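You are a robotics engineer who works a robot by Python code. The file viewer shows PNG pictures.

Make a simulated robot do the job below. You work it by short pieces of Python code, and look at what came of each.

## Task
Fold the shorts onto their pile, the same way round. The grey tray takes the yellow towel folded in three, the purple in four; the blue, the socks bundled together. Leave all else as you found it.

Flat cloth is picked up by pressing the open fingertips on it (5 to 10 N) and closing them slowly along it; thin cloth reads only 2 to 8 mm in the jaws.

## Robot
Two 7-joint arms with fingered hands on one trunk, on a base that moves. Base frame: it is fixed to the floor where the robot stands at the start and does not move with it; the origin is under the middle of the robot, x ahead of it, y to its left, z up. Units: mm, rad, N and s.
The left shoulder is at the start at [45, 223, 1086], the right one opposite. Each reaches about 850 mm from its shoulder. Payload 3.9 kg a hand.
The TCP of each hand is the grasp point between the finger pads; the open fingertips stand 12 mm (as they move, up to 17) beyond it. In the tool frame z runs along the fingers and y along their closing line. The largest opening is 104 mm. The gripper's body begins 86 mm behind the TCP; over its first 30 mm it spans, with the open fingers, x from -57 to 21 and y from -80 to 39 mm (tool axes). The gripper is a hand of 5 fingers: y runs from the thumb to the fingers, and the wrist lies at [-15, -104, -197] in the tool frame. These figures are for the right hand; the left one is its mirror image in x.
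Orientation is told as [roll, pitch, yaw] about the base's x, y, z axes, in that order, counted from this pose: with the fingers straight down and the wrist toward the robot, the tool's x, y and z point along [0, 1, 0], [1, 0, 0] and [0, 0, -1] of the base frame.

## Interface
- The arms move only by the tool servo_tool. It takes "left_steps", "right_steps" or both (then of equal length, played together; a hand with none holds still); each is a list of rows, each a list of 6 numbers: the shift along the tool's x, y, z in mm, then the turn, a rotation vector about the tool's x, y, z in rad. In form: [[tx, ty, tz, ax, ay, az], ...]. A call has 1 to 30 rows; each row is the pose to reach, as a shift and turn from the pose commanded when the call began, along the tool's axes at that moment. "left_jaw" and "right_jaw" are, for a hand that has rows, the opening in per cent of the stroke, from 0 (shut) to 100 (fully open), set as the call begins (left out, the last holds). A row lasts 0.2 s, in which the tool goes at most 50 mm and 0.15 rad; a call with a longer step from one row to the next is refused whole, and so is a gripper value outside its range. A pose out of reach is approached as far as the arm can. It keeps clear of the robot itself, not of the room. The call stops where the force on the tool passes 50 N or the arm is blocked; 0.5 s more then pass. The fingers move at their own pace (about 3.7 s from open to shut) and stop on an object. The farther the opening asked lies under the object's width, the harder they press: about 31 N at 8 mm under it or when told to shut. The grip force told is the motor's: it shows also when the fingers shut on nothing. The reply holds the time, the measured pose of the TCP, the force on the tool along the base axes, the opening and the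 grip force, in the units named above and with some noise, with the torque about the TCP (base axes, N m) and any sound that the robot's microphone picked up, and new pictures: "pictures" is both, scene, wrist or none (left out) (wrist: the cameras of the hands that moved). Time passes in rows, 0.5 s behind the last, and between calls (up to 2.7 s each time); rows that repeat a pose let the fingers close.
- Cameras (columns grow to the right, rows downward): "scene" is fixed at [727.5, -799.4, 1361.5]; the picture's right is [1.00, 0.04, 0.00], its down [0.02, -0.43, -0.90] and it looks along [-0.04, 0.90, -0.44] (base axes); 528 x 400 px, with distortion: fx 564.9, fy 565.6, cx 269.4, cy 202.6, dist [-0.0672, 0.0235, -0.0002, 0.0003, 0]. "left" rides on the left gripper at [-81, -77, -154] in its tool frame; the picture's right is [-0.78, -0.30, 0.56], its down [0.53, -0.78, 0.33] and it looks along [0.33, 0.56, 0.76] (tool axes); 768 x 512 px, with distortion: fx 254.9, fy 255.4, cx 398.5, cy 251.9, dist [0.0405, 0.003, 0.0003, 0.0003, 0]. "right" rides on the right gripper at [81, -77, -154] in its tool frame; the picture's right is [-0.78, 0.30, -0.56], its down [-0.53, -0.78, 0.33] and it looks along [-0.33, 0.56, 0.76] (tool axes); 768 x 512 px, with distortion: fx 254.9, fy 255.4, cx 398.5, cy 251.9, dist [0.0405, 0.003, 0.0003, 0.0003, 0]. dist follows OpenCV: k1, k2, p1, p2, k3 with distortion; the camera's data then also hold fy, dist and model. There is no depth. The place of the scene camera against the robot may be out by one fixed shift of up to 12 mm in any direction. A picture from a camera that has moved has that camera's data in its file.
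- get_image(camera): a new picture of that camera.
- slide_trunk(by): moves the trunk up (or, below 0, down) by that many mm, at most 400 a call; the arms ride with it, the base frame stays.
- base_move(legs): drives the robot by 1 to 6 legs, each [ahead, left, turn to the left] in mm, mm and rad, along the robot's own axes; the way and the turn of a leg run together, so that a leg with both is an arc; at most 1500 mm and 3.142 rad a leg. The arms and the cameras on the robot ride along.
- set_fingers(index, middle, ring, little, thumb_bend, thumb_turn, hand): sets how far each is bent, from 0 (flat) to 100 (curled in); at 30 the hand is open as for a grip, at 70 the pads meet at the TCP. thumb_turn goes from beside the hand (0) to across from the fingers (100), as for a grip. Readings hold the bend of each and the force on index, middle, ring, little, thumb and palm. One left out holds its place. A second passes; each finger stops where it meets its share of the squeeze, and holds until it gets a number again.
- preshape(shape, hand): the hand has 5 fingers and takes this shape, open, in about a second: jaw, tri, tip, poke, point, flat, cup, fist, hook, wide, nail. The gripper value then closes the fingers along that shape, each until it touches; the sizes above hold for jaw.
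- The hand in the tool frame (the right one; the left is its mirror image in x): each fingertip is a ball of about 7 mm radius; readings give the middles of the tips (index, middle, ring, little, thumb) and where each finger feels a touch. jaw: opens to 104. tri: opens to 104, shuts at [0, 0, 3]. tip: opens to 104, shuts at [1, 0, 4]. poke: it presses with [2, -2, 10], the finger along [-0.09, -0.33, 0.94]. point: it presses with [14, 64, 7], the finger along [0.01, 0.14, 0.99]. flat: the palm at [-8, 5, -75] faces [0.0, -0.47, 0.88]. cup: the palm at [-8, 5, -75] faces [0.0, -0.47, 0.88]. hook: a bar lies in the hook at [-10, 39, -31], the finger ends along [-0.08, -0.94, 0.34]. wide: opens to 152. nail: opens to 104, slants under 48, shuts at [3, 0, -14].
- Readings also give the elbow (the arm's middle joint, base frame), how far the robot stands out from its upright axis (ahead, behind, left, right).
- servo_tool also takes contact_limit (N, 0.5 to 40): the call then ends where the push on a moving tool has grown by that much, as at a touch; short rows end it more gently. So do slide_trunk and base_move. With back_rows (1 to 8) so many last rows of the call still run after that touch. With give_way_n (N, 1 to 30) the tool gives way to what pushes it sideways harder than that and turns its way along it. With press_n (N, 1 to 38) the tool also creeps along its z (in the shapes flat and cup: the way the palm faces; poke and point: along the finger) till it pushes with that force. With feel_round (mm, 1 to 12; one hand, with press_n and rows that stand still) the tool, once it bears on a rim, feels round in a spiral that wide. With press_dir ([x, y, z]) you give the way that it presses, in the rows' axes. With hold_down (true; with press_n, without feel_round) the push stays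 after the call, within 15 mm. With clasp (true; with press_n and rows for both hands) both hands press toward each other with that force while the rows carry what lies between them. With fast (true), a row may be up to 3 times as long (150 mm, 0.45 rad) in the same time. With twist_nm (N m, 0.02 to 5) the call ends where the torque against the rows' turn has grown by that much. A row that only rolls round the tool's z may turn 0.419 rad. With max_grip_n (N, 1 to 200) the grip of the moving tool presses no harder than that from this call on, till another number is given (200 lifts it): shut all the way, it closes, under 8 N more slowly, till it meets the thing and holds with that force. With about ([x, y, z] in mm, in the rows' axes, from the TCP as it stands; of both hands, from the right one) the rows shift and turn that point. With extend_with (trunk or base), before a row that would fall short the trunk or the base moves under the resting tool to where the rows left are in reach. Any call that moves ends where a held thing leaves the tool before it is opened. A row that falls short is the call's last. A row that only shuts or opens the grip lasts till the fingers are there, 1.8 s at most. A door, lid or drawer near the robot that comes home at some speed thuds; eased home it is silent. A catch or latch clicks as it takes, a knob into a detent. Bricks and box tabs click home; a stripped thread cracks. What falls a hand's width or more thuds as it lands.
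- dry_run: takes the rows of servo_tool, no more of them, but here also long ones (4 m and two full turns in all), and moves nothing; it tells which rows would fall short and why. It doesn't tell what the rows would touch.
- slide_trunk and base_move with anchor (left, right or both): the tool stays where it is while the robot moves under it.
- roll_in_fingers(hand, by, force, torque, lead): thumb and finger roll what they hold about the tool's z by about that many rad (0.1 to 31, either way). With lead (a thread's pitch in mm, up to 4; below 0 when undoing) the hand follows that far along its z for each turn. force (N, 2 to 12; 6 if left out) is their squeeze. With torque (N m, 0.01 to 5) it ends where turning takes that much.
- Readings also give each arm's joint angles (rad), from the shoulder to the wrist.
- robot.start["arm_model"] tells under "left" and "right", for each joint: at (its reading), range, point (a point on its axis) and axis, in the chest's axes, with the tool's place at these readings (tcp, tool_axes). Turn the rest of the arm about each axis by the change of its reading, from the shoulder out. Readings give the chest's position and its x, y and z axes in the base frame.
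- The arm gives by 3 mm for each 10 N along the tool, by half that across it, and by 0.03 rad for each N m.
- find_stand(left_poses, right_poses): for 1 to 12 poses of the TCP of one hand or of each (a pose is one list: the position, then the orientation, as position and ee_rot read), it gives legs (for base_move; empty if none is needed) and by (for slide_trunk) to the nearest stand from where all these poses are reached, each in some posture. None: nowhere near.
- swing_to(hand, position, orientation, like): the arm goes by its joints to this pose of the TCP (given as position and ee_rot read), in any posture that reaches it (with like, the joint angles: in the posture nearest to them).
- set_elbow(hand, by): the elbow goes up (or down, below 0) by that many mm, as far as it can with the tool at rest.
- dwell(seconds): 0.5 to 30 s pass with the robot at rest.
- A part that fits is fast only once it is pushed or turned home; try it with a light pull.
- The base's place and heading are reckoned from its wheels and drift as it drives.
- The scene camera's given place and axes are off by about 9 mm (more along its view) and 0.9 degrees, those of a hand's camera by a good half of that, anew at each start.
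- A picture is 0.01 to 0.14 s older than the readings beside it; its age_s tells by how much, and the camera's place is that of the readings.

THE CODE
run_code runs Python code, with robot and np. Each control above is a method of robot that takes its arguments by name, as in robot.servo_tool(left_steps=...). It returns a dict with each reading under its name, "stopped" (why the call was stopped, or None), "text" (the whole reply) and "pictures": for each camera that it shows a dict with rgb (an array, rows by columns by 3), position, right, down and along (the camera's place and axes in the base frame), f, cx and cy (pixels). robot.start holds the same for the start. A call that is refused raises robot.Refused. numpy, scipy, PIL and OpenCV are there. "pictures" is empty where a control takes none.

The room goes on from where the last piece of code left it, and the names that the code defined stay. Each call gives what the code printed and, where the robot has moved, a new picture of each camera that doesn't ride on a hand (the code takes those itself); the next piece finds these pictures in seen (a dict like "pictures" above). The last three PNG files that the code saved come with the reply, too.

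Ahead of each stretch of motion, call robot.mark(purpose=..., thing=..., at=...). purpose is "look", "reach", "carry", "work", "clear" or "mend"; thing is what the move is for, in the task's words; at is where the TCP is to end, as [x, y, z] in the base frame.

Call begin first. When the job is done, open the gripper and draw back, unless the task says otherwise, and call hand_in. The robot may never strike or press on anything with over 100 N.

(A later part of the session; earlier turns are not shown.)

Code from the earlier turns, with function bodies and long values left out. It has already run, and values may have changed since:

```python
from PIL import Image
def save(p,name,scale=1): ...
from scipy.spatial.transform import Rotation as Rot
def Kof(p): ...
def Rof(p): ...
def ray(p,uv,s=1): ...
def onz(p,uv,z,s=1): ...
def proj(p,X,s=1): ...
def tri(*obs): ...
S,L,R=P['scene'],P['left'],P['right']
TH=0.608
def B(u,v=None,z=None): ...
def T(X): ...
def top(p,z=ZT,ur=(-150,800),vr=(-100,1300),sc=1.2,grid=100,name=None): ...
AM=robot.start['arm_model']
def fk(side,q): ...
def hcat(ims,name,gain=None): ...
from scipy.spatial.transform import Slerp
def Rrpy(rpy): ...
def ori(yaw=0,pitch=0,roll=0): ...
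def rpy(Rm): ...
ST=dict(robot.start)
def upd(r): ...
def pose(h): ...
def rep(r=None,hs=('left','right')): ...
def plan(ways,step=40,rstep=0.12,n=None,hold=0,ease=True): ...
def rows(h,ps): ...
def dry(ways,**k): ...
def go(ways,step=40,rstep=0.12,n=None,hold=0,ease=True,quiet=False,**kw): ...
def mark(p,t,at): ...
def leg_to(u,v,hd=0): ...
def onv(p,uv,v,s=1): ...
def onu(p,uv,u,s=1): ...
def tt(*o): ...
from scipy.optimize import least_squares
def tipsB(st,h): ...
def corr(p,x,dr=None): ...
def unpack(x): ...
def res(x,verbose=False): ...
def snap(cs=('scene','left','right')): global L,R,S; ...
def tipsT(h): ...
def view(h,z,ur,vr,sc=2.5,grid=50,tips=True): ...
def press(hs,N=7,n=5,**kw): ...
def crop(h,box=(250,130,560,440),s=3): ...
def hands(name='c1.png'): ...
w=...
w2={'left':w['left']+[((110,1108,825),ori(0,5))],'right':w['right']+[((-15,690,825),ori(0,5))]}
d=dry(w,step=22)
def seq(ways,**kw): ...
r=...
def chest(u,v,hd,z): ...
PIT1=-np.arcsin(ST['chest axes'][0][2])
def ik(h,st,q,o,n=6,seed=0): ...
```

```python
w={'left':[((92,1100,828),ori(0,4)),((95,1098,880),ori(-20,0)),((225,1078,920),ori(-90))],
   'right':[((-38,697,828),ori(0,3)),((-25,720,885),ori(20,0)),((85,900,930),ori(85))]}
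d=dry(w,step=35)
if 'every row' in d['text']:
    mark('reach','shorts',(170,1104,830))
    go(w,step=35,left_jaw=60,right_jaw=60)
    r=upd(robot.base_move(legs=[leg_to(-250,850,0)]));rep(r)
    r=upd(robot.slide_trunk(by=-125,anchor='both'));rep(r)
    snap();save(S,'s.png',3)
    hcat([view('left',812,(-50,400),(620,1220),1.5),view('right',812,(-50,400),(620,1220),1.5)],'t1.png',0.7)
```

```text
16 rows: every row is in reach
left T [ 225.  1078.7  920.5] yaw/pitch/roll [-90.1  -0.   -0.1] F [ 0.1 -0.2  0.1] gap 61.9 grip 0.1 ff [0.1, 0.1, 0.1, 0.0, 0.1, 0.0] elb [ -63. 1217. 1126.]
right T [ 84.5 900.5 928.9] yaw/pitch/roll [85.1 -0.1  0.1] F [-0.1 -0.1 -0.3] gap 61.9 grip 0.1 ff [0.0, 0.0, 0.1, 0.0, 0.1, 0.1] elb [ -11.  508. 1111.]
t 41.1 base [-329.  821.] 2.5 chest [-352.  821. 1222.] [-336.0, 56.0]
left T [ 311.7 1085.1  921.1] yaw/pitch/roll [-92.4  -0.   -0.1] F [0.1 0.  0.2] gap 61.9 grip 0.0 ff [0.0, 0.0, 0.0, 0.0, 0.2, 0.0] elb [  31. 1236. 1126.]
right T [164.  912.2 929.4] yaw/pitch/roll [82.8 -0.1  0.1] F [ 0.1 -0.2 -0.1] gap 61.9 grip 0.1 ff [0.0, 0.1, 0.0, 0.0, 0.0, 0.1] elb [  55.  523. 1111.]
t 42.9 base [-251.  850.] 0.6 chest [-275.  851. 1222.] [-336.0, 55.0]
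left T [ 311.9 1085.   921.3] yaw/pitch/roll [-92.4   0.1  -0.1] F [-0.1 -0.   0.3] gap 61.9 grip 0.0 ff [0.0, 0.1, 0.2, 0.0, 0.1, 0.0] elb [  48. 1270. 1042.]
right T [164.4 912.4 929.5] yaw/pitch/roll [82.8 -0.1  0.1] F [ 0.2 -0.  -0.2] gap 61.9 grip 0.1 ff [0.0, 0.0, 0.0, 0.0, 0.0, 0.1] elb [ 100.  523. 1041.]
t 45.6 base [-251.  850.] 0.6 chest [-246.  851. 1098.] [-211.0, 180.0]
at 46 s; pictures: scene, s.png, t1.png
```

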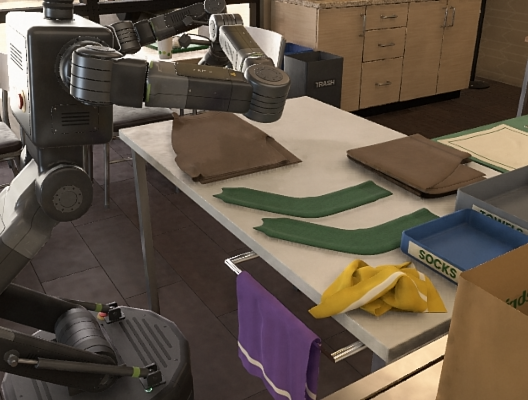

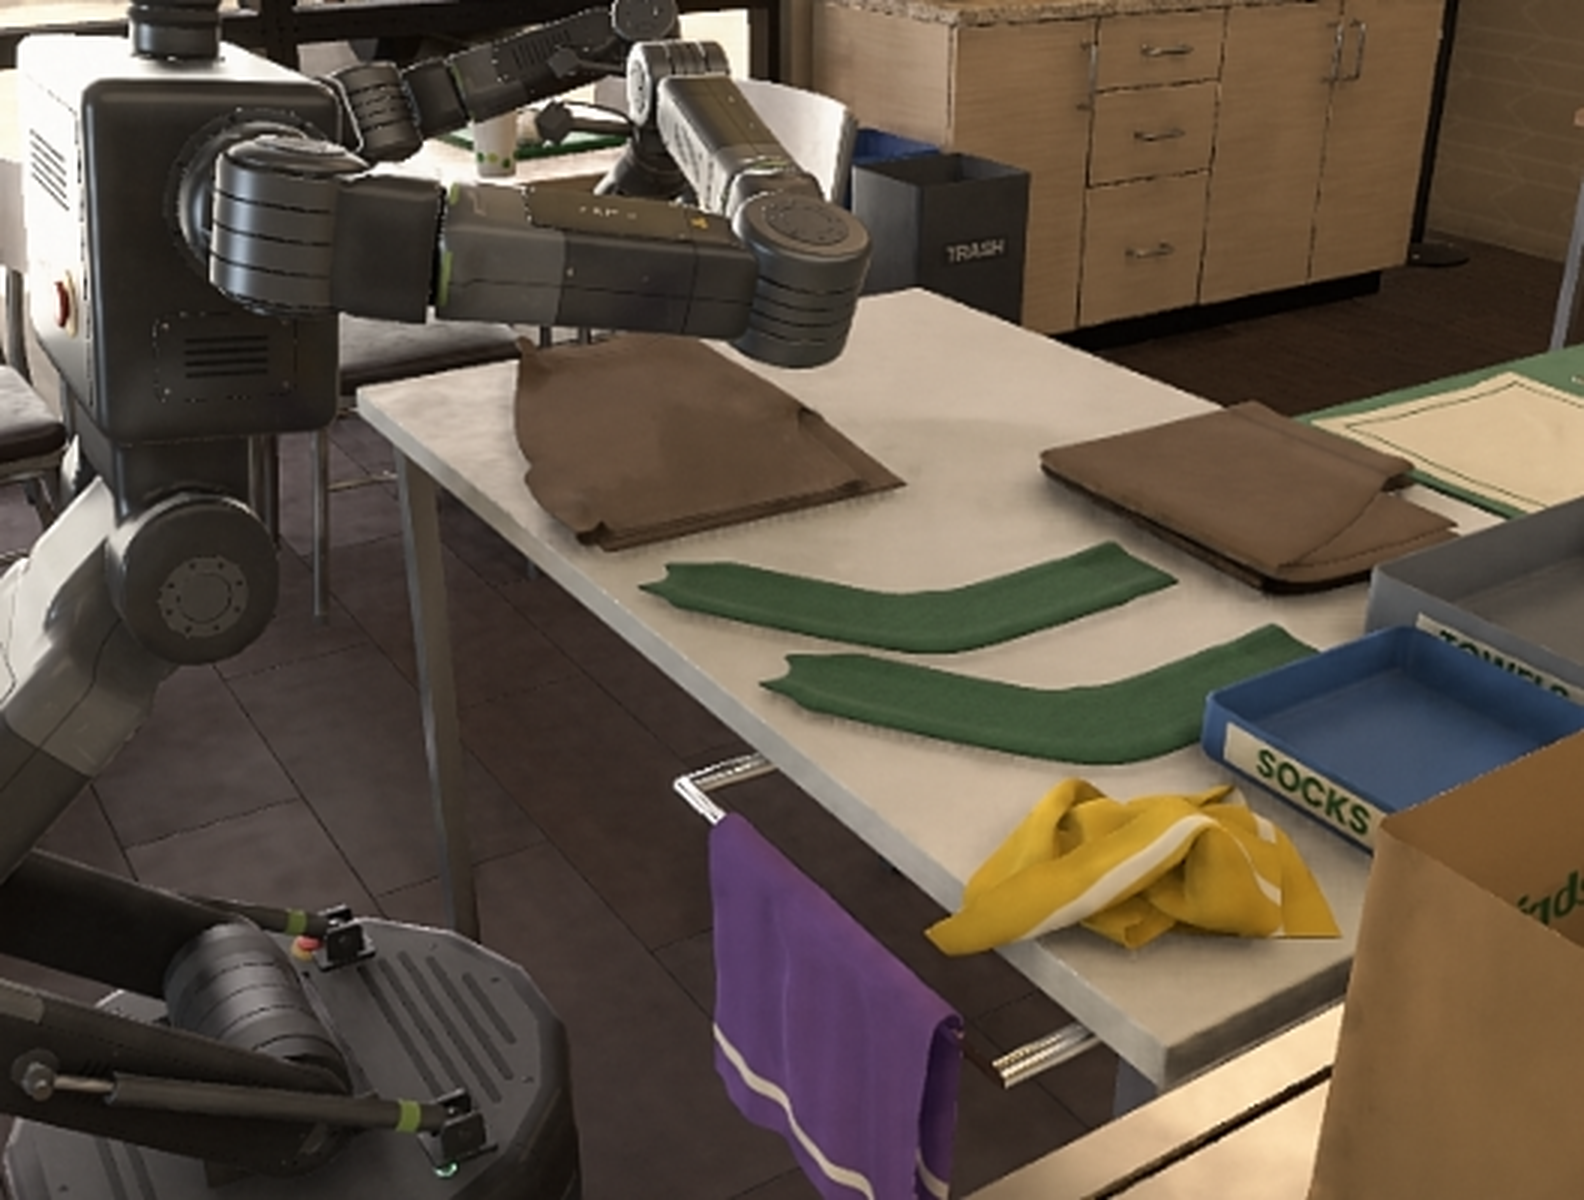

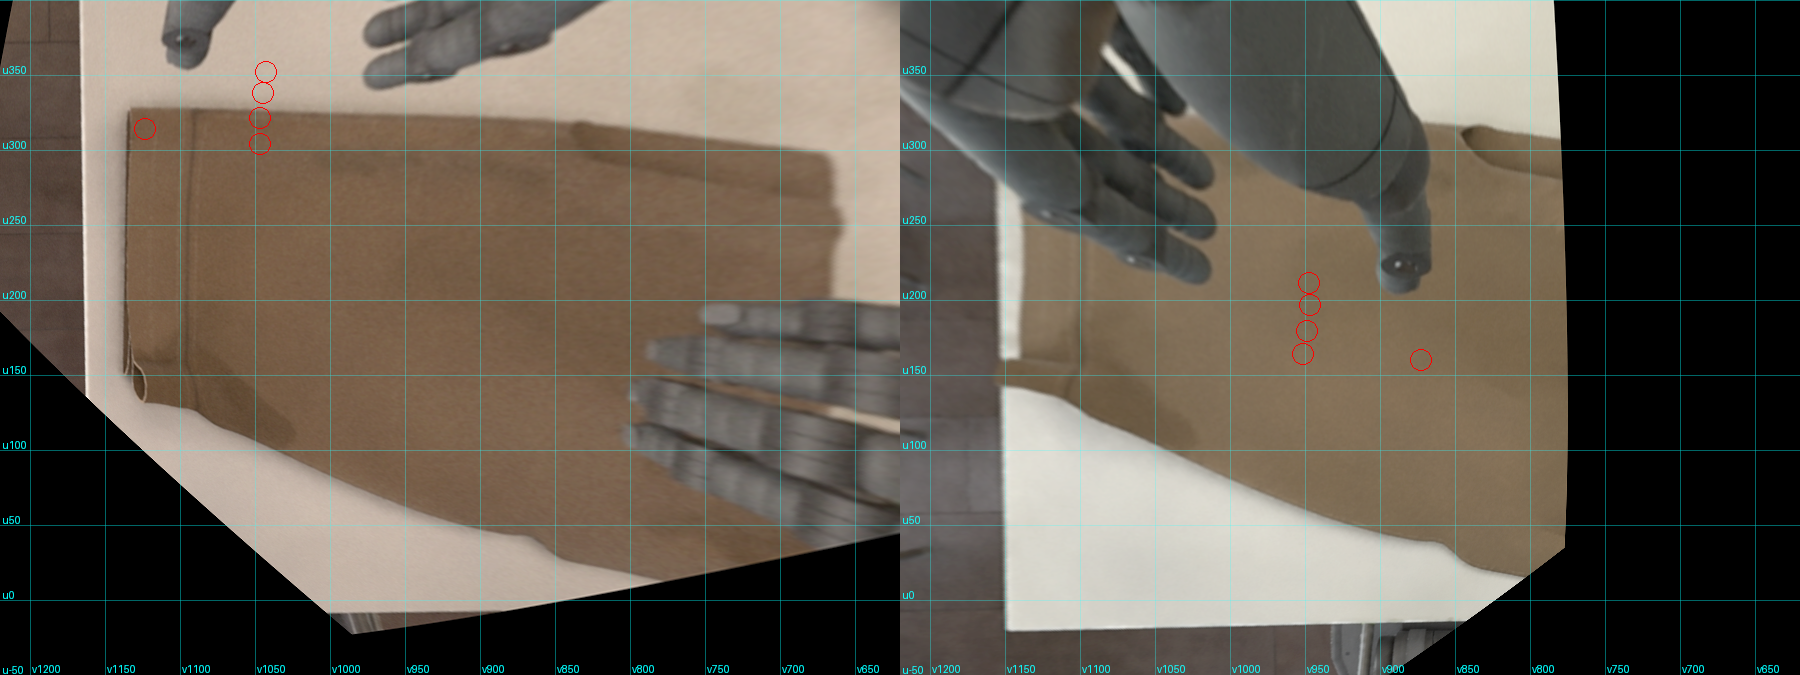

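```python
w={'left':[((298,1098,880),ori(-90,2)),((296,1099,836),ori(-90,2))],
   'right':[((172,1070,880),ori(90,-2)),((174,1100,836),ori(90,-4))]}
d=dry(w,step=30)
if 'every row' in d['text']:
    mark('reach','shorts',(174,1100,818))
    go(w,step=30)
    snap()
    hcat([view('left',810,(80,380),(940,1220),3),view('right',810,(80,380),(940,1220),3)],'t1.png',0.7)
```

```text
10 rows: every row is in reach
left T [ 296.1 1098.9  834.9] yaw/pitch/roll [-90.1   1.6  -0. ] F [ 0.1 -0.1  0.3] gap 62.3 grip 0.0 ff [0.0, 0.0, 0.0, 0.0, 0.1, 0.0] elb [  19. 1290.  998.]
right T [ 174.3 1100.2  835.7] yaw/pitch/roll [90.1 -3.8  0. ] F [-0.   0.1  0. ] gap 61.9 grip 0.1 ff [0.1, 0.0, 0.0, 0.0, 0.0, 0.0] elb [ 104.  716. 1037.]
t 48.0 base [-251.  850.] 0.6 chest [-245.  852. 1095.] [-211.0, 180.0]
at 48 s; pictures: scene, t1.png
```

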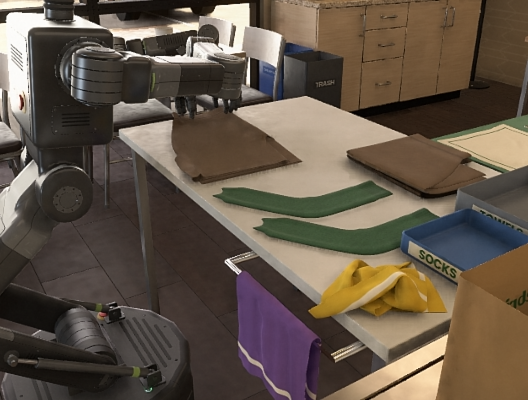

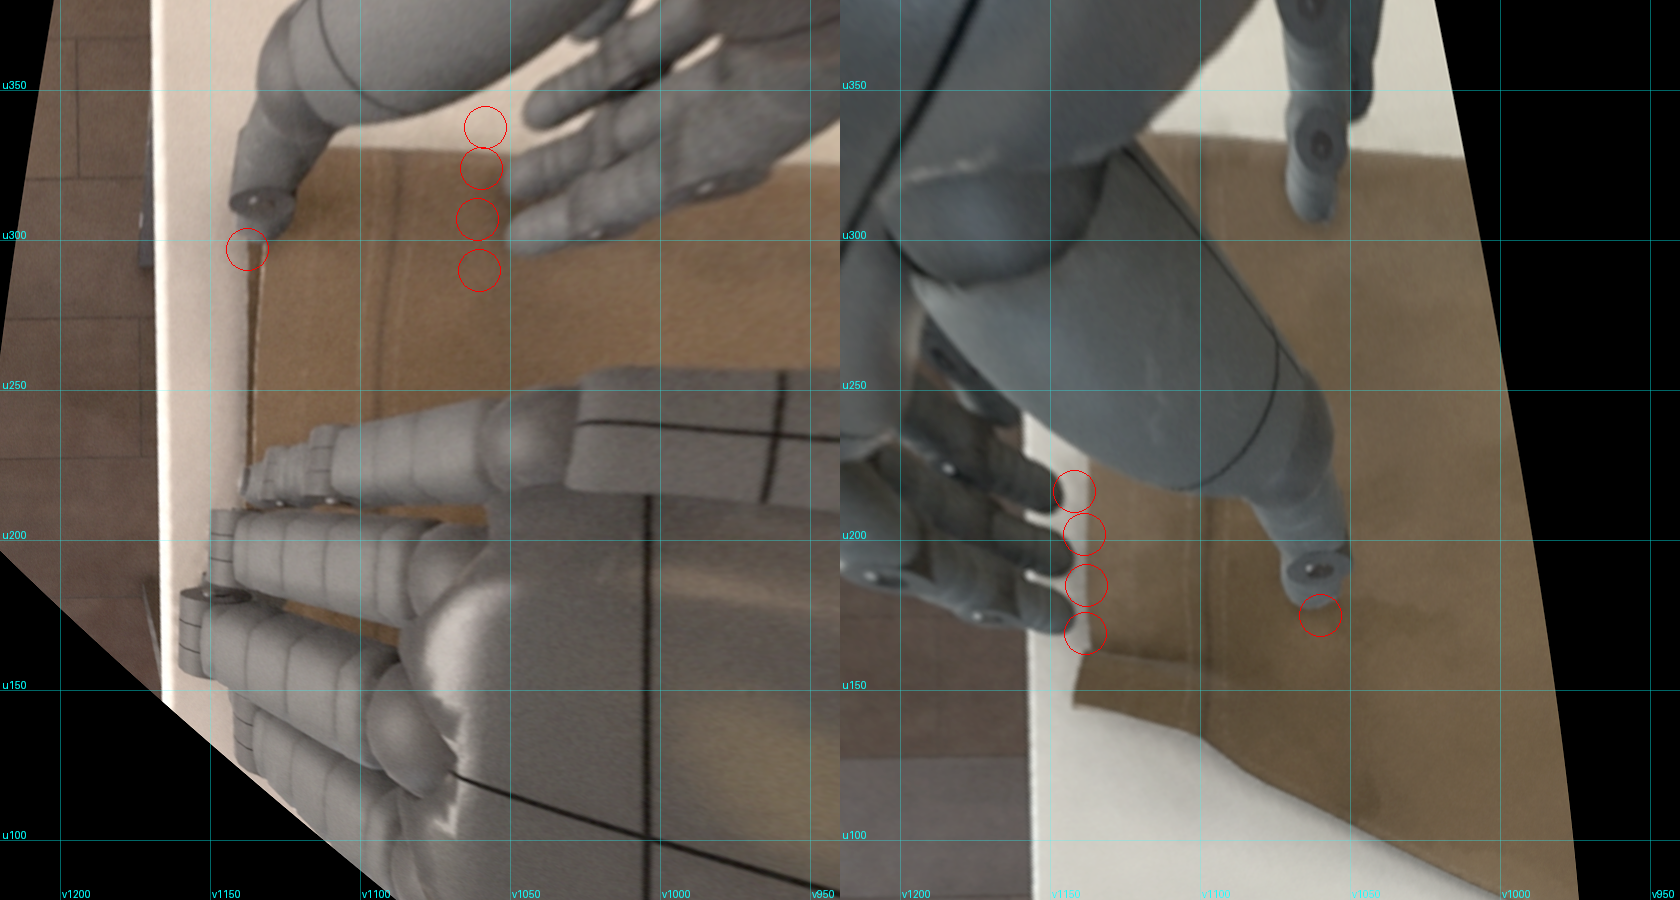

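```python
go({'left':[((296,1100,823),None)],'right':[((174,1101,823),None)]},step=10,quiet=True)
r=press(('left','right'),8,6)
print(ST['left_moment'],ST['right_moment'])
r=press(('left','right'),8,11,left_jaw=0,right_jaw=0)
print(ST['left_fingertips'],ST['right_fingertips'])
snap();hands()
```

```text
left T [ 296.3 1099.7  813.6] yaw/pitch/roll [-90.2   2.3   0.2] F [-1.   1.   6.5] gap 63.0 grip 0.2 ff [0.0, 0.0, 0.1, 0.0, 0.0, 0.0] elb [  17. 1287.  987.]
right T [ 173.6 1101.5  814.5] yaw/pitch/roll [90.1 -3.  -0.2] F [ 0.2 -0.2  8.2] gap 63.7 grip 0.1 ff [2.0, 0.0, 0.0, 0.0, 0.0, 0.0] elb [ 102.  715. 1023.]
t 50.5 base [-251.  850.] 0.6 chest [-246.  851. 1095.] [-211.0, 180.0]
  > right_touch: [[9.7, 42.5, 11.8], -, -, -, -]
[-0.16, -0.14, -0.04] [0.24, 0.14, 0.01]
left T [ 296.2 1098.7  815. ] yaw/pitch/roll [-90.2   2.2   0.2] F [-1.7 -1.1  8.3] gap 11.2 grip 31.2 ff [0.1, 0.1, 0.0, 0.0, 0.1, 0.1] elb [  19. 1287.  988.]
right T [ 175.  1100.   814.5] yaw/pitch/roll [90.  -3.8 -0.2] F [ 2.1 -1.2  6.9] gap 0.0 grip 31.5 ff [0.0, 0.0, 0.0, 0.0, 0.1, 0.1] elb [ 102.  717. 1024.]
t 55.9 base [-251.  850.] 0.6 chest [-246.  851. 1095.] [-211.0, 180.0]
[[-7.1, 15.0, 3.3], [11.0, 14.2, 3.4], [26.2, 10.3, -0.1], [42.6, 12.0, -13.5], [-0.7, -3.9, 1.6]] [[6.9, 2.2, 3.8], [-11.9, 1.1, 5.1], [-29.0, 1.5, 0.1], [-42.1, 2.3, -11.7], [-0.9, -16.0, 3.9]]
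at 56 s; pictures: scene, c1.png
```

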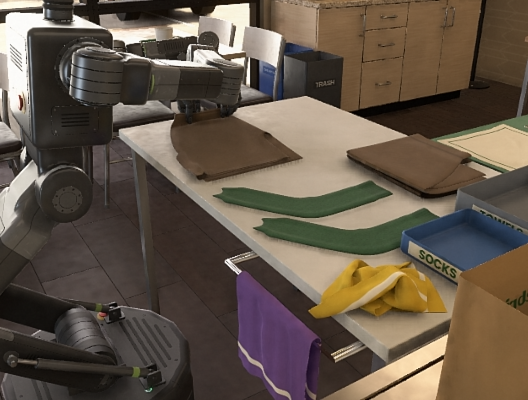

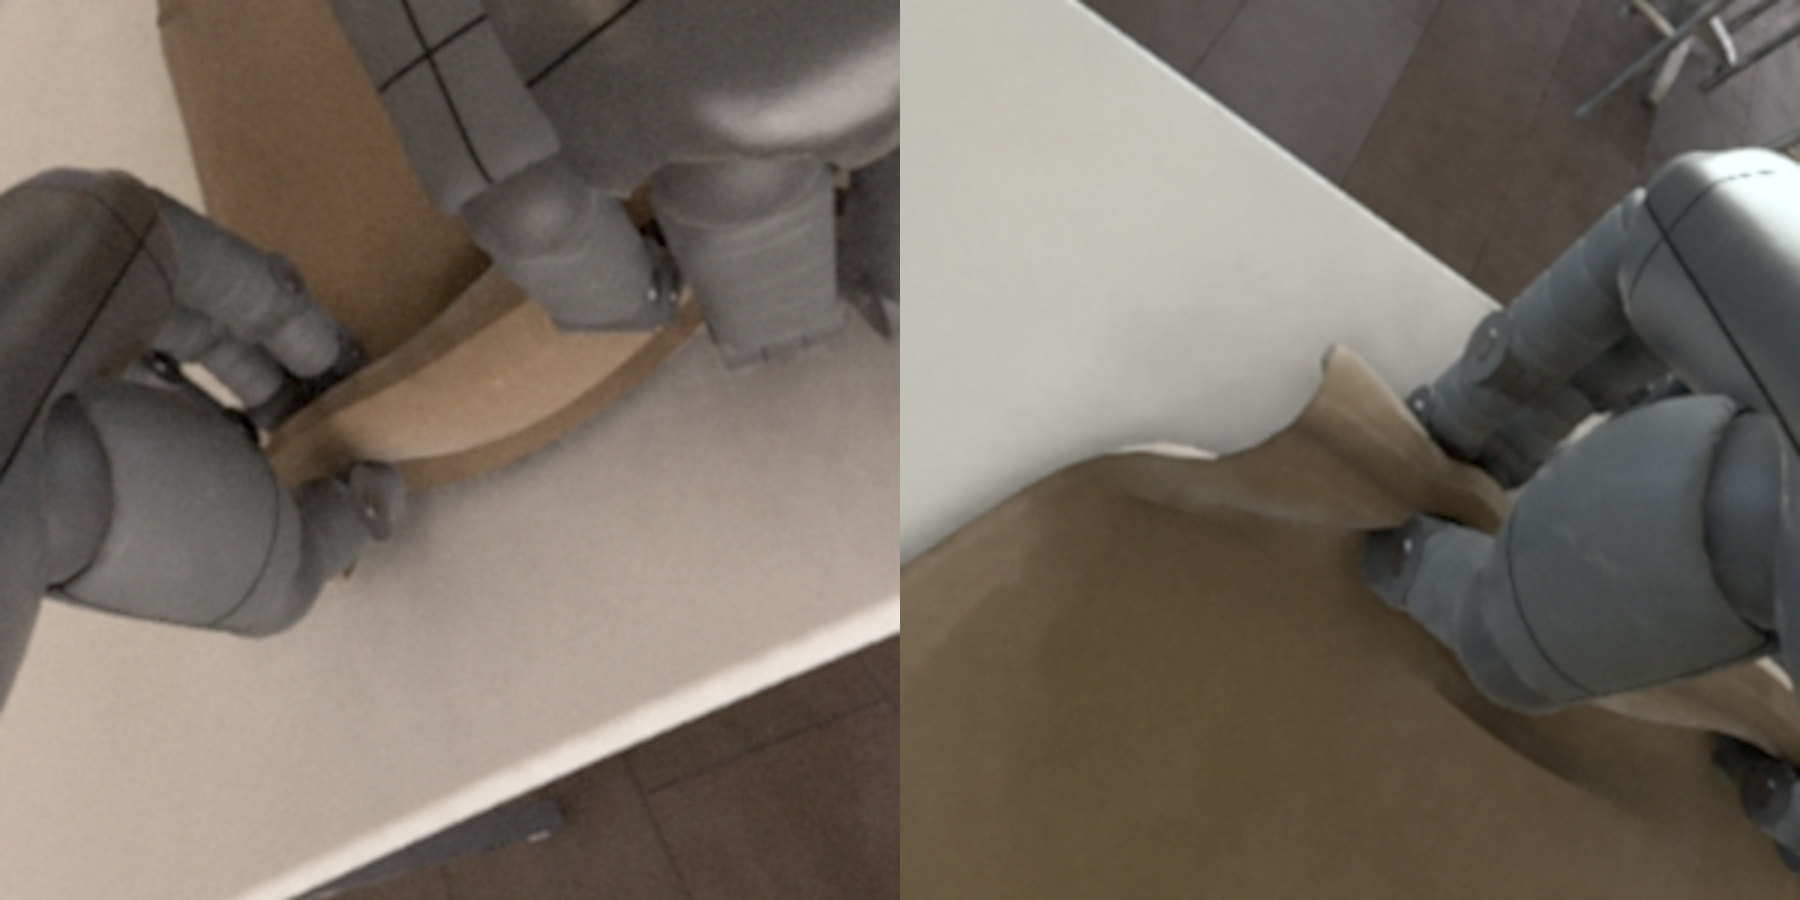

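```python
mark('work','shorts',(175,1010,925))
go({'left':[((296,1085,855),ori(-90,2)),((296,1015,925),ori(-90,0))],
    'right':[((175,1085,855),ori(90,-2)),((174,1015,925),ori(90,0))]},step=22)
snap();save(S,'s.png',3);hcat([Image.fromarray(L['rgb']),Image.fromarray(R['rgb'])],'c1.png',0.7)
top(S,z=806,ur=(-50,450),vr=(550,1250),sc=1.5,name='t0.png')
```

```text
left T [ 296.5 1015.5  920.7] yaw/pitch/roll [-89.6  -0.1   0.1] F [-1.1 -0.1  0.2] gap 10.1 grip 30.6 ff [0.0, 0.0, 0.1, 0.0, 0.1, 0.1] elb [  56. 1256. 1026.]
right T [ 173.1 1015.6  922. ] yaw/pitch/roll [90.2 -0.5  0.2] F [ 1.6  0.4 -1. ] gap 0.0 grip 30.8 ff [0.1, 0.1, 0.0, 0.1, 0.0, 0.0] elb [ 121.  619. 1080.]
t 58.3 base [-251.  850.] 0.6 chest [-244.  851. 1095.] [-211.0, 180.0]
at 58 s; pictures: scene, s.png, c1.png, t0.png
```

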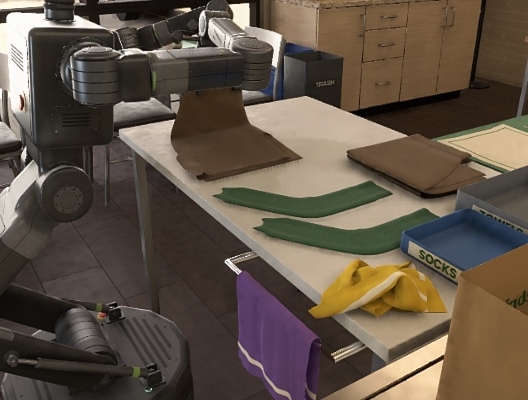

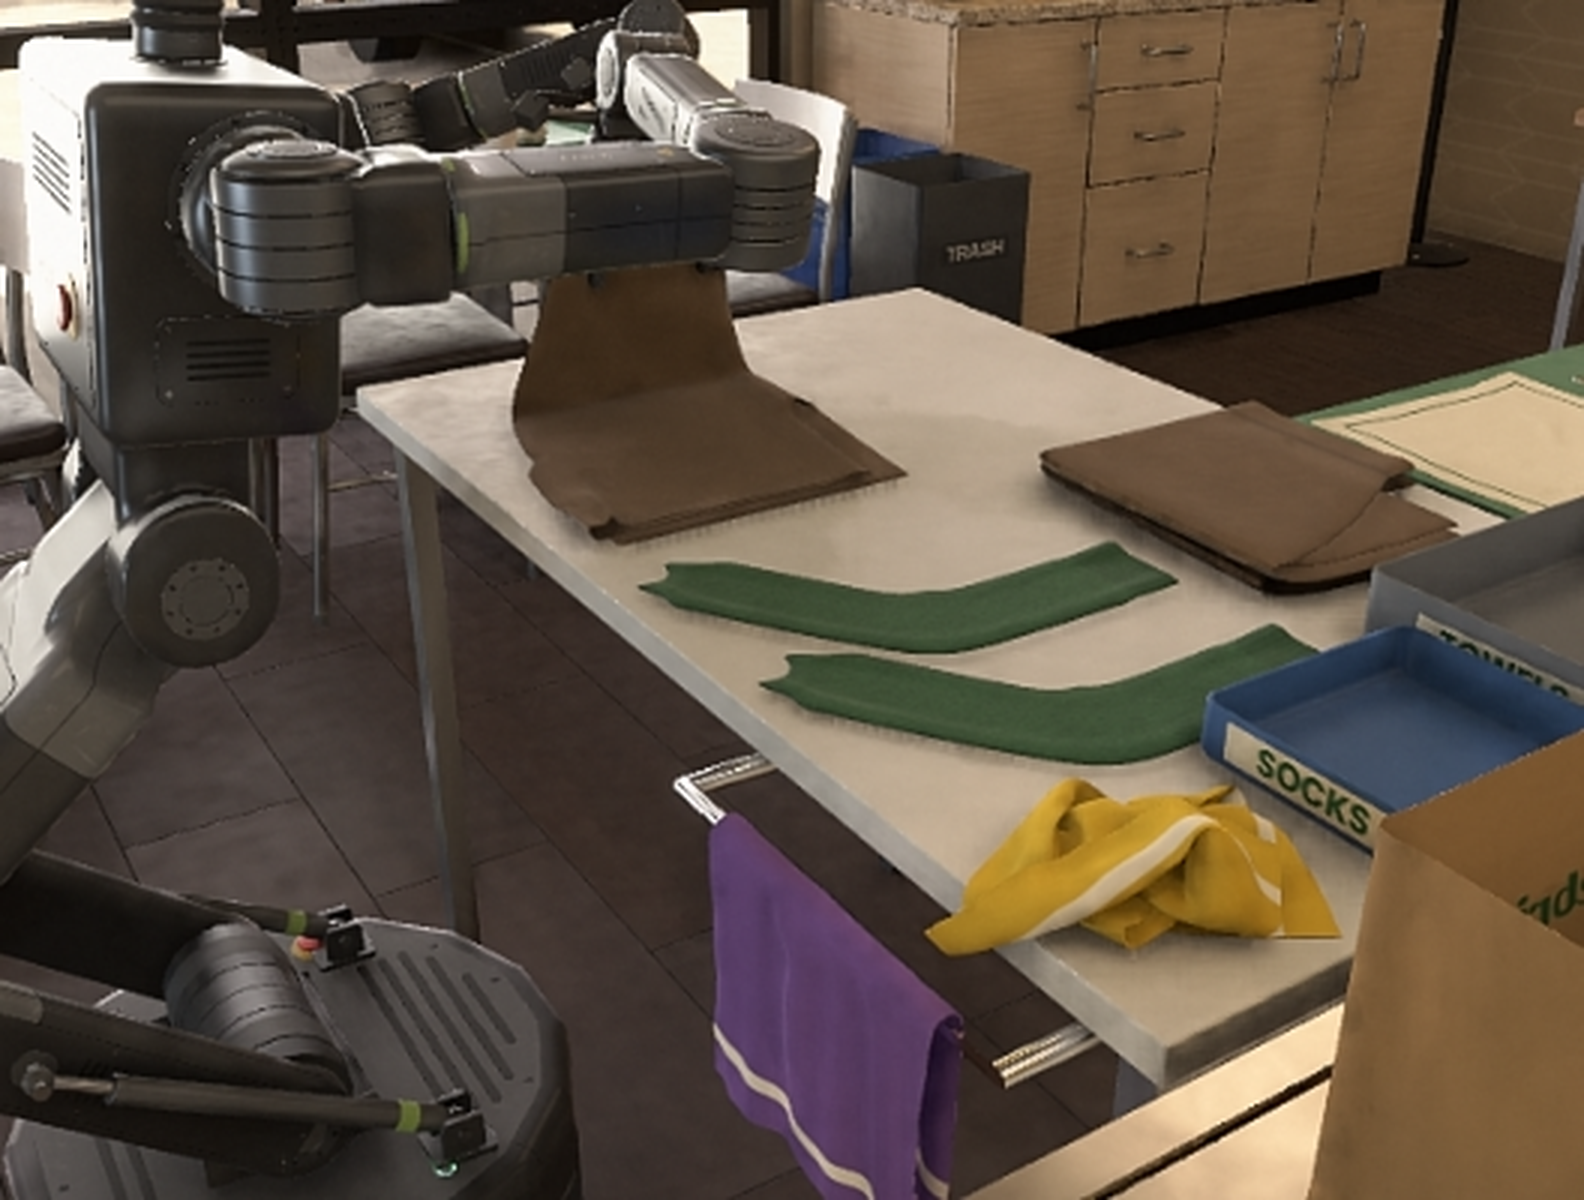

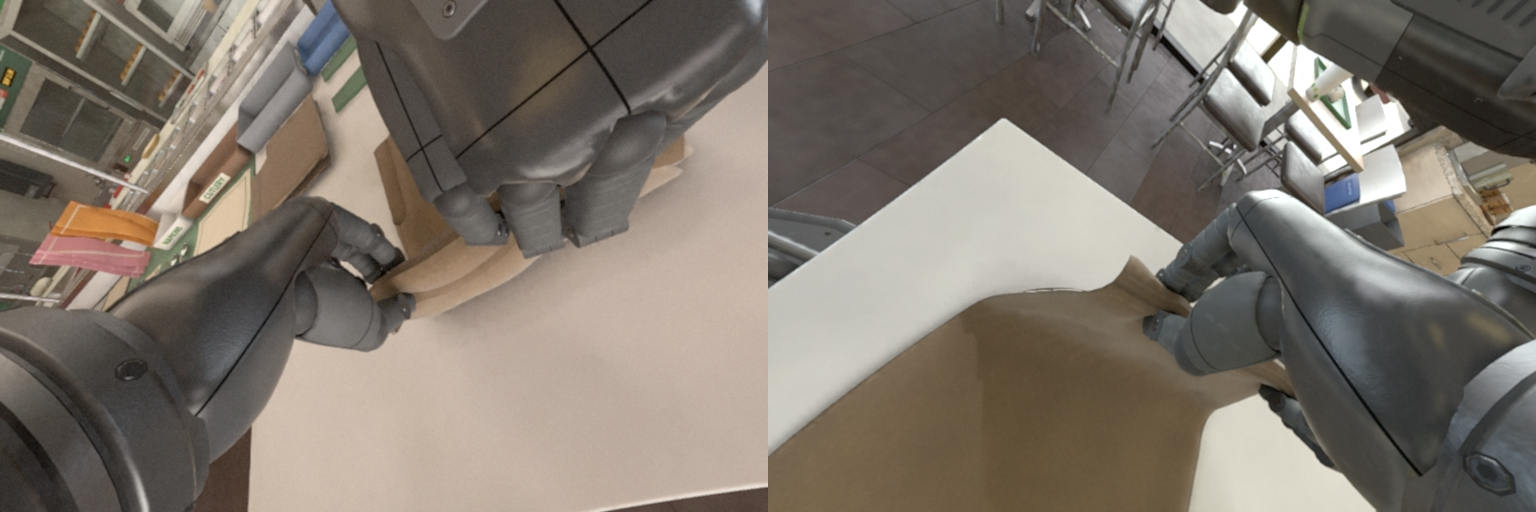

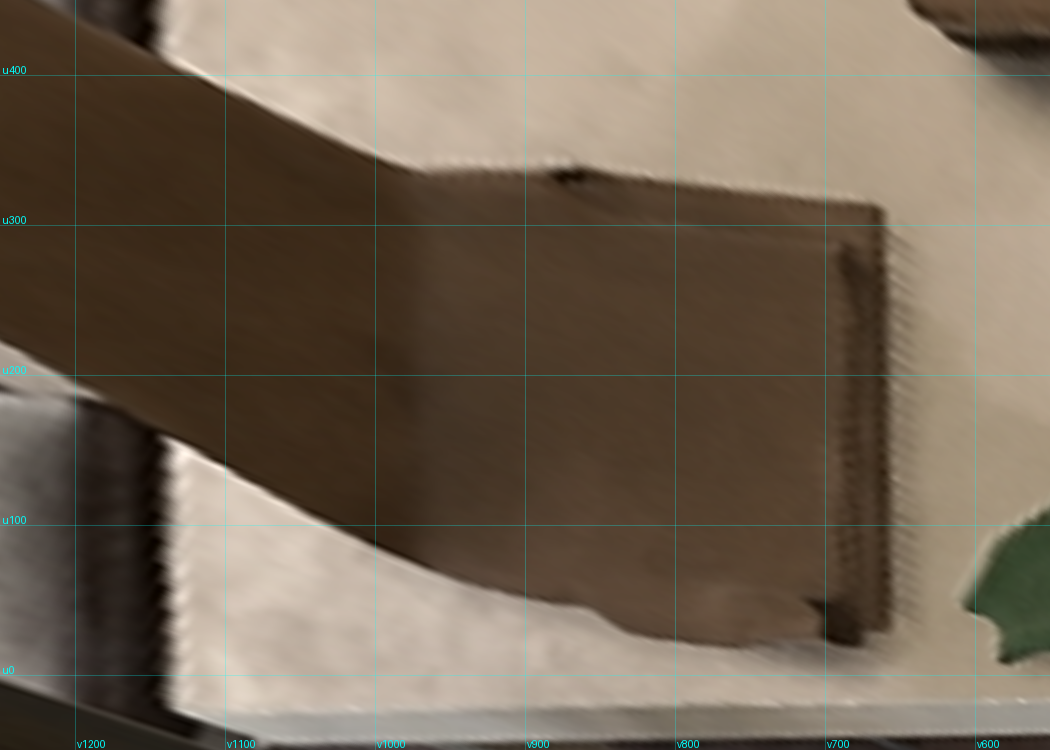

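```python
w={'left':[((296,900,965),ori(-88,0)),((296,780,925),ori(-85,-2)),((296,716,846),ori(-80,-4))],
    'right':[((174,900,965),ori(90,3)),((174,780,925),ori(90,8)),((174,716,846),ori(90,12))]}
w2={'left':w['left']+[((296,635,836),ori(-62,0))],'right':w['right']+[((174,635,836),ori(90,3))]}
dry(w2,step=25)
d=dry(w,step=25)
if 'every row' in d['text']:
    mark('work','shorts',(174,716,846))
    go(w,step=25)
    snap();save(S,'s.png',3);hcat([Image.fromarray(L['rgb']),Image.fromarray(R['rgb'])],'c1.png',0.7)
    hcat([view('left',815,(-50,400),(560,1010),2),view('right',815,(-50,400),(560,1010),2)],'t1.png',0.7)
```

```text
20 rows: every row is in reach
17 rows: every row is in reach
left T [294.5 714.5 844.9] yaw/pitch/roll [-80.   -4.   -0.2] F [-1.4  0.4 -0.3] gap 9.7 grip 31.5 ff [0.1, 0.0, 0.0, 0.1, 0.0, 0.0] elb [ 110. 1048. 1016.]
right T [172.9 714.7 843.9] yaw/pitch/roll [90.  12.2  0.1] F [ 1.6  0.6 -0.3] gap 0.0 grip 31.2 ff [0.1, 0.0, 0.1, 0.1, 0.1, 0.1] elb [ -31.  362. 1013.]
t 62.1 base [-251.  850.] 0.6 chest [-245.  848. 1096.] [-211.0, 180.0]
at 62 s; pictures: scene, s.png, c1.png, t1.png
```

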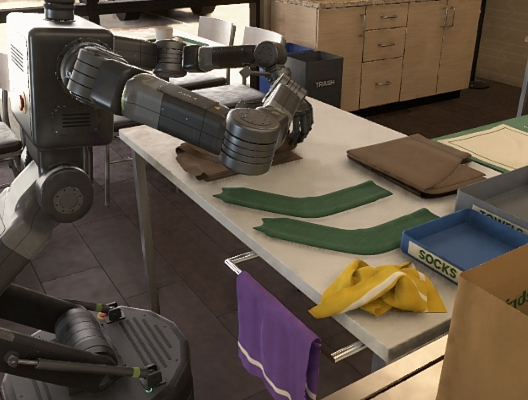

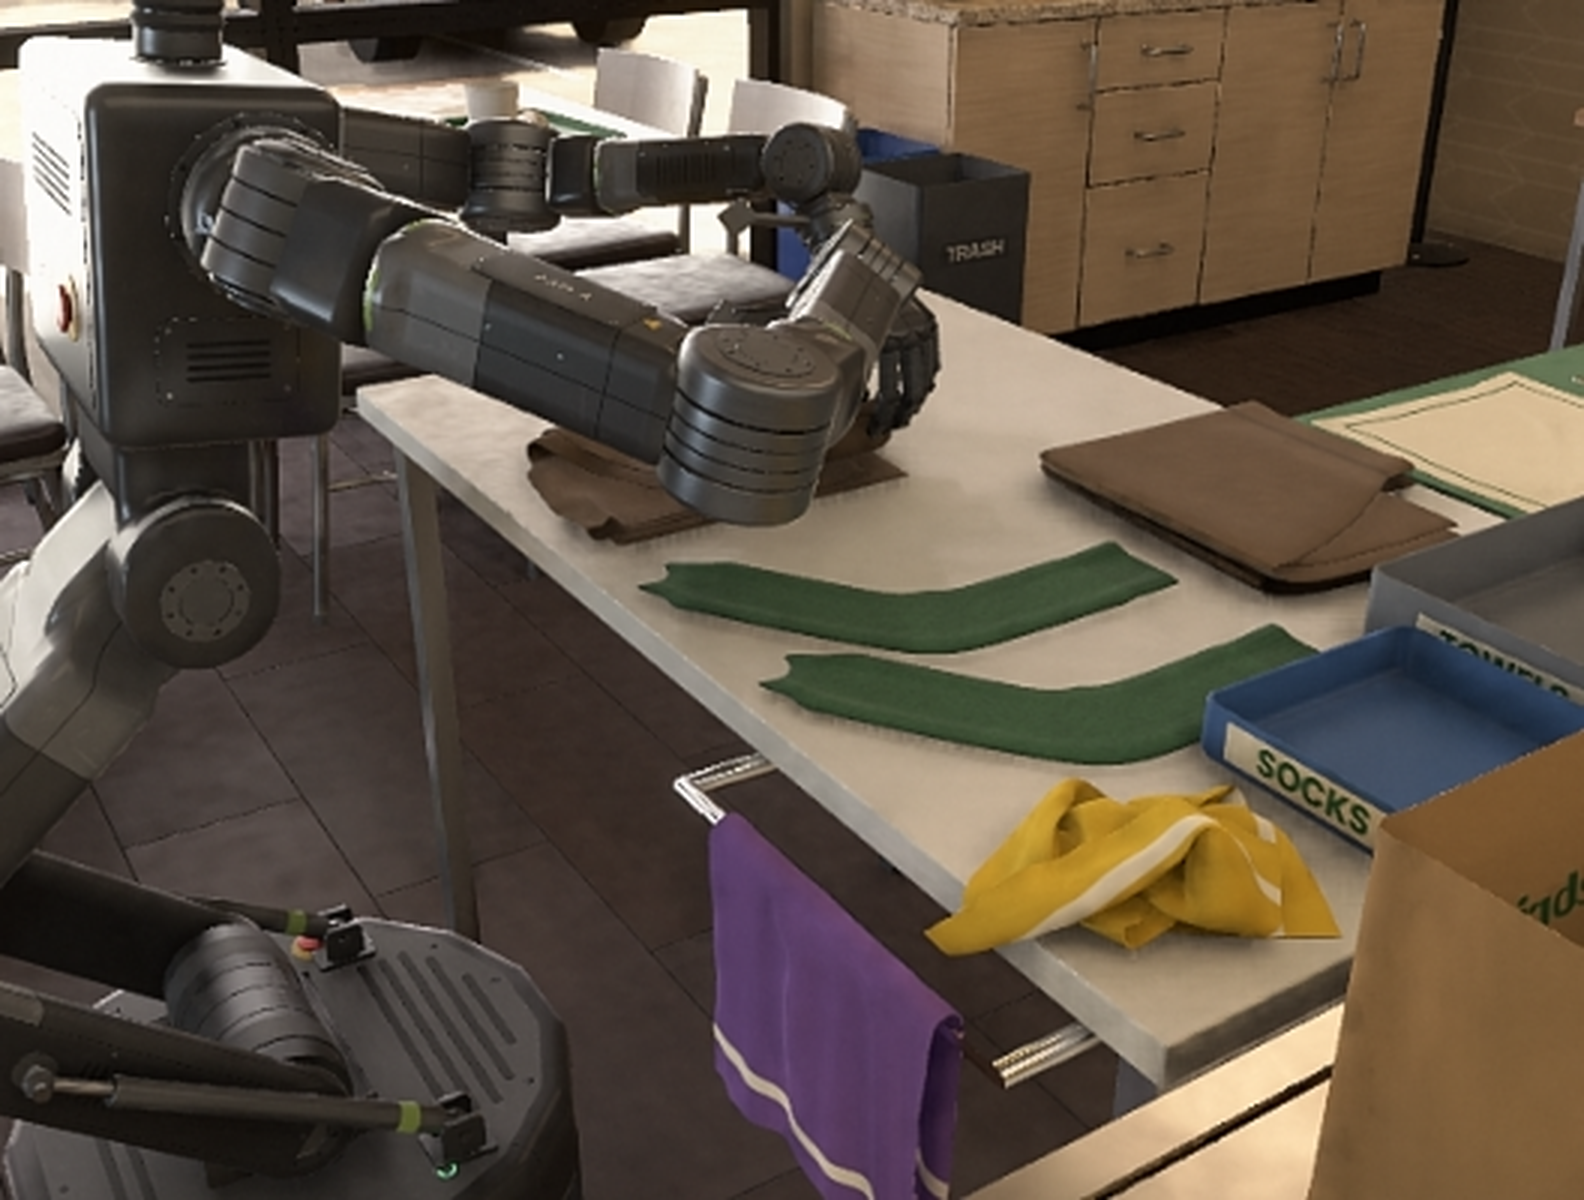

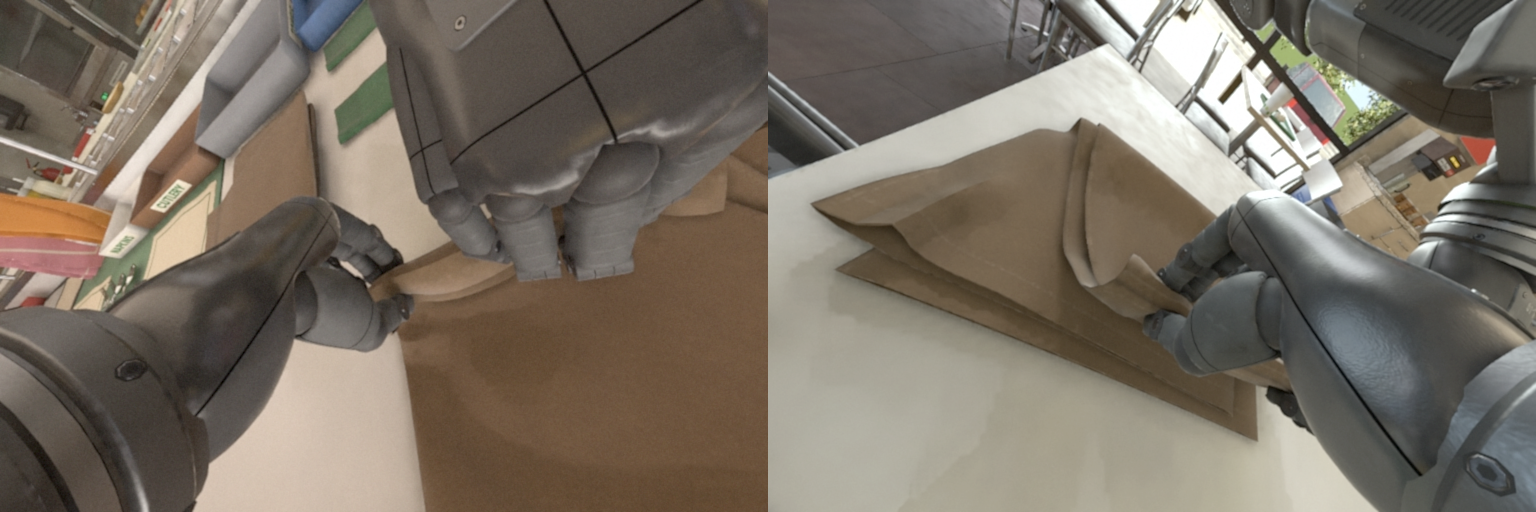

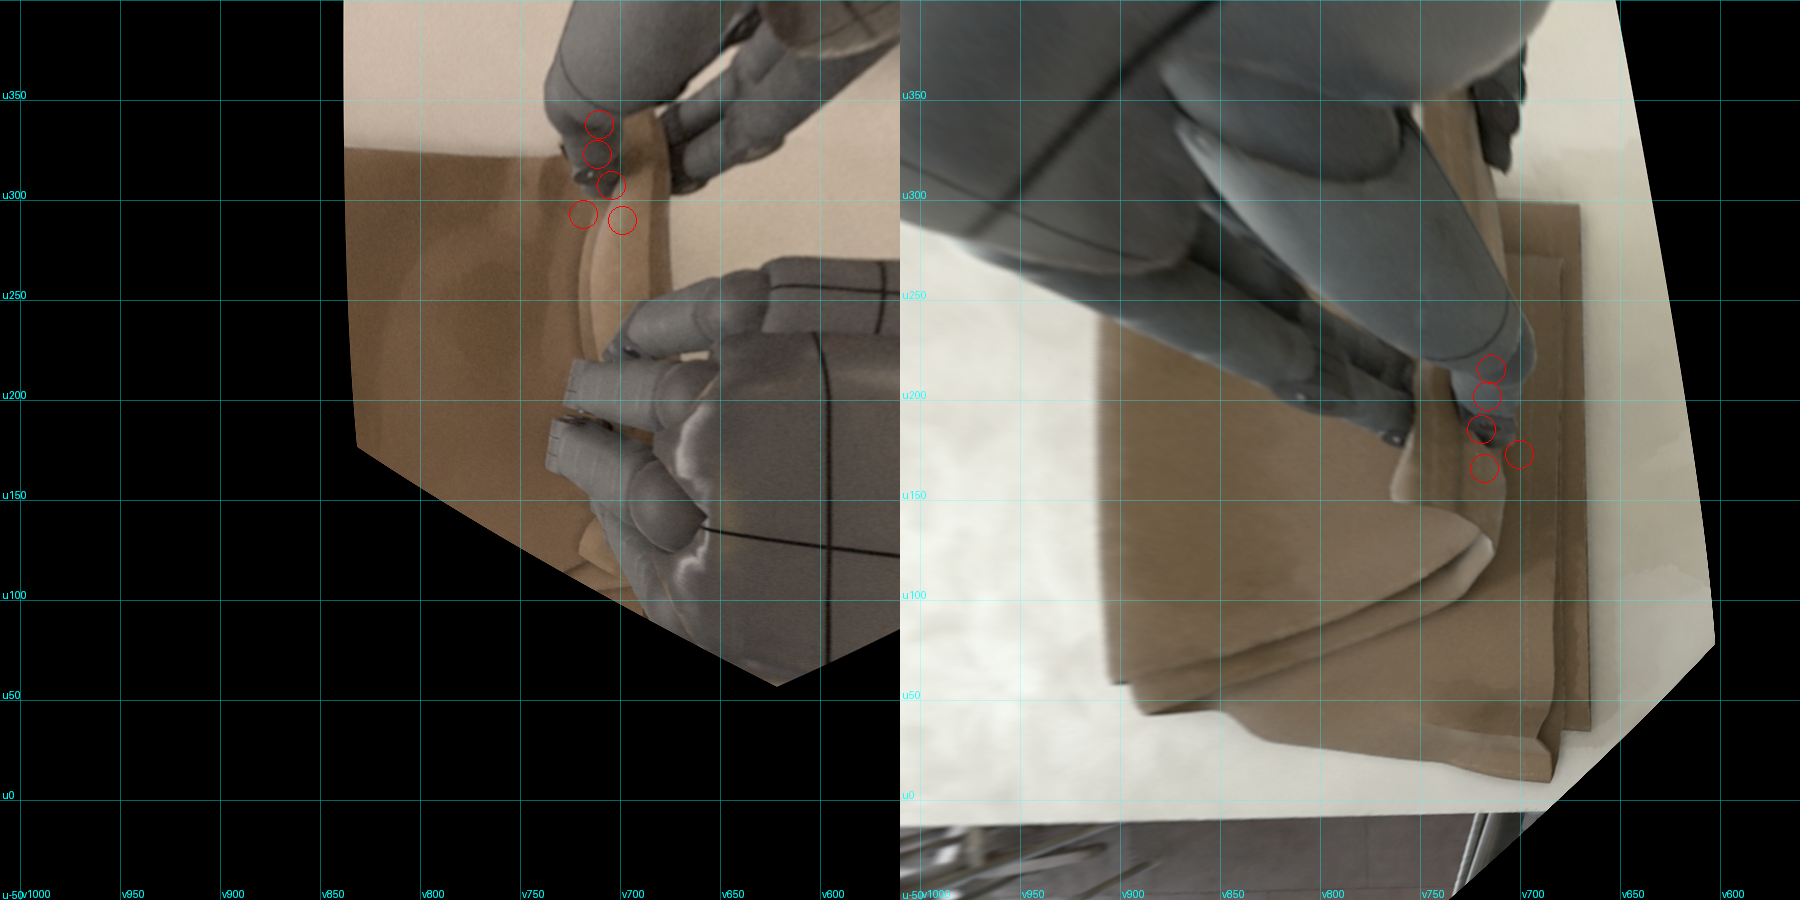

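```python
mark('clear','shorts',(174,620,836))
r=seq({'left':[((295,714,841),ori(-79,-2),2),((295,697,836),ori(-76,0),5),((295,622,836),ori(-62,0),6)],
       'right':[((174,714,841),ori(90,8),2),((174,697,835),ori(90,3),5),((174,618,835),ori(90,3),6)]},left_jaw=40,right_jaw=35)
snap();save(S,'s.png',3);hcat([Image.fromarray(L['rgb']),Image.fromarray(R['rgb'])],'c1.png',0.7)
hcat([view('left',815,(-50,400),(560,1010),2),view('right',815,(-50,400),(560,1010),2)],'t1.png',0.7)
```

```text
left T [295.2 624.  834.7] yaw/pitch/roll [-62.2  -0.4   0.1] F [ 0.2 -0.2 -0.3] gap 43.6 grip 0.1 ff [0.1, 0.0, 0.0, 0.0, 0.0, 0.0] elb [ 105.  986. 1047.]
right T [174.3 620.  834.3] yaw/pitch/roll [89.8  3.2  0.1] F [ 0.   0.  -0.2] gap 37.1 grip 0.1 ff [0.0, 0.0, 0.0, 0.0, 0.1, 0.0] elb [ -64.  337. 1033.]
t 66.1 base [-251.  850.] 0.6 chest [-245.  847. 1095.] [-211.0, 180.0]
at 66 s; pictures: scene, s.png, c1.png, t1.png
```

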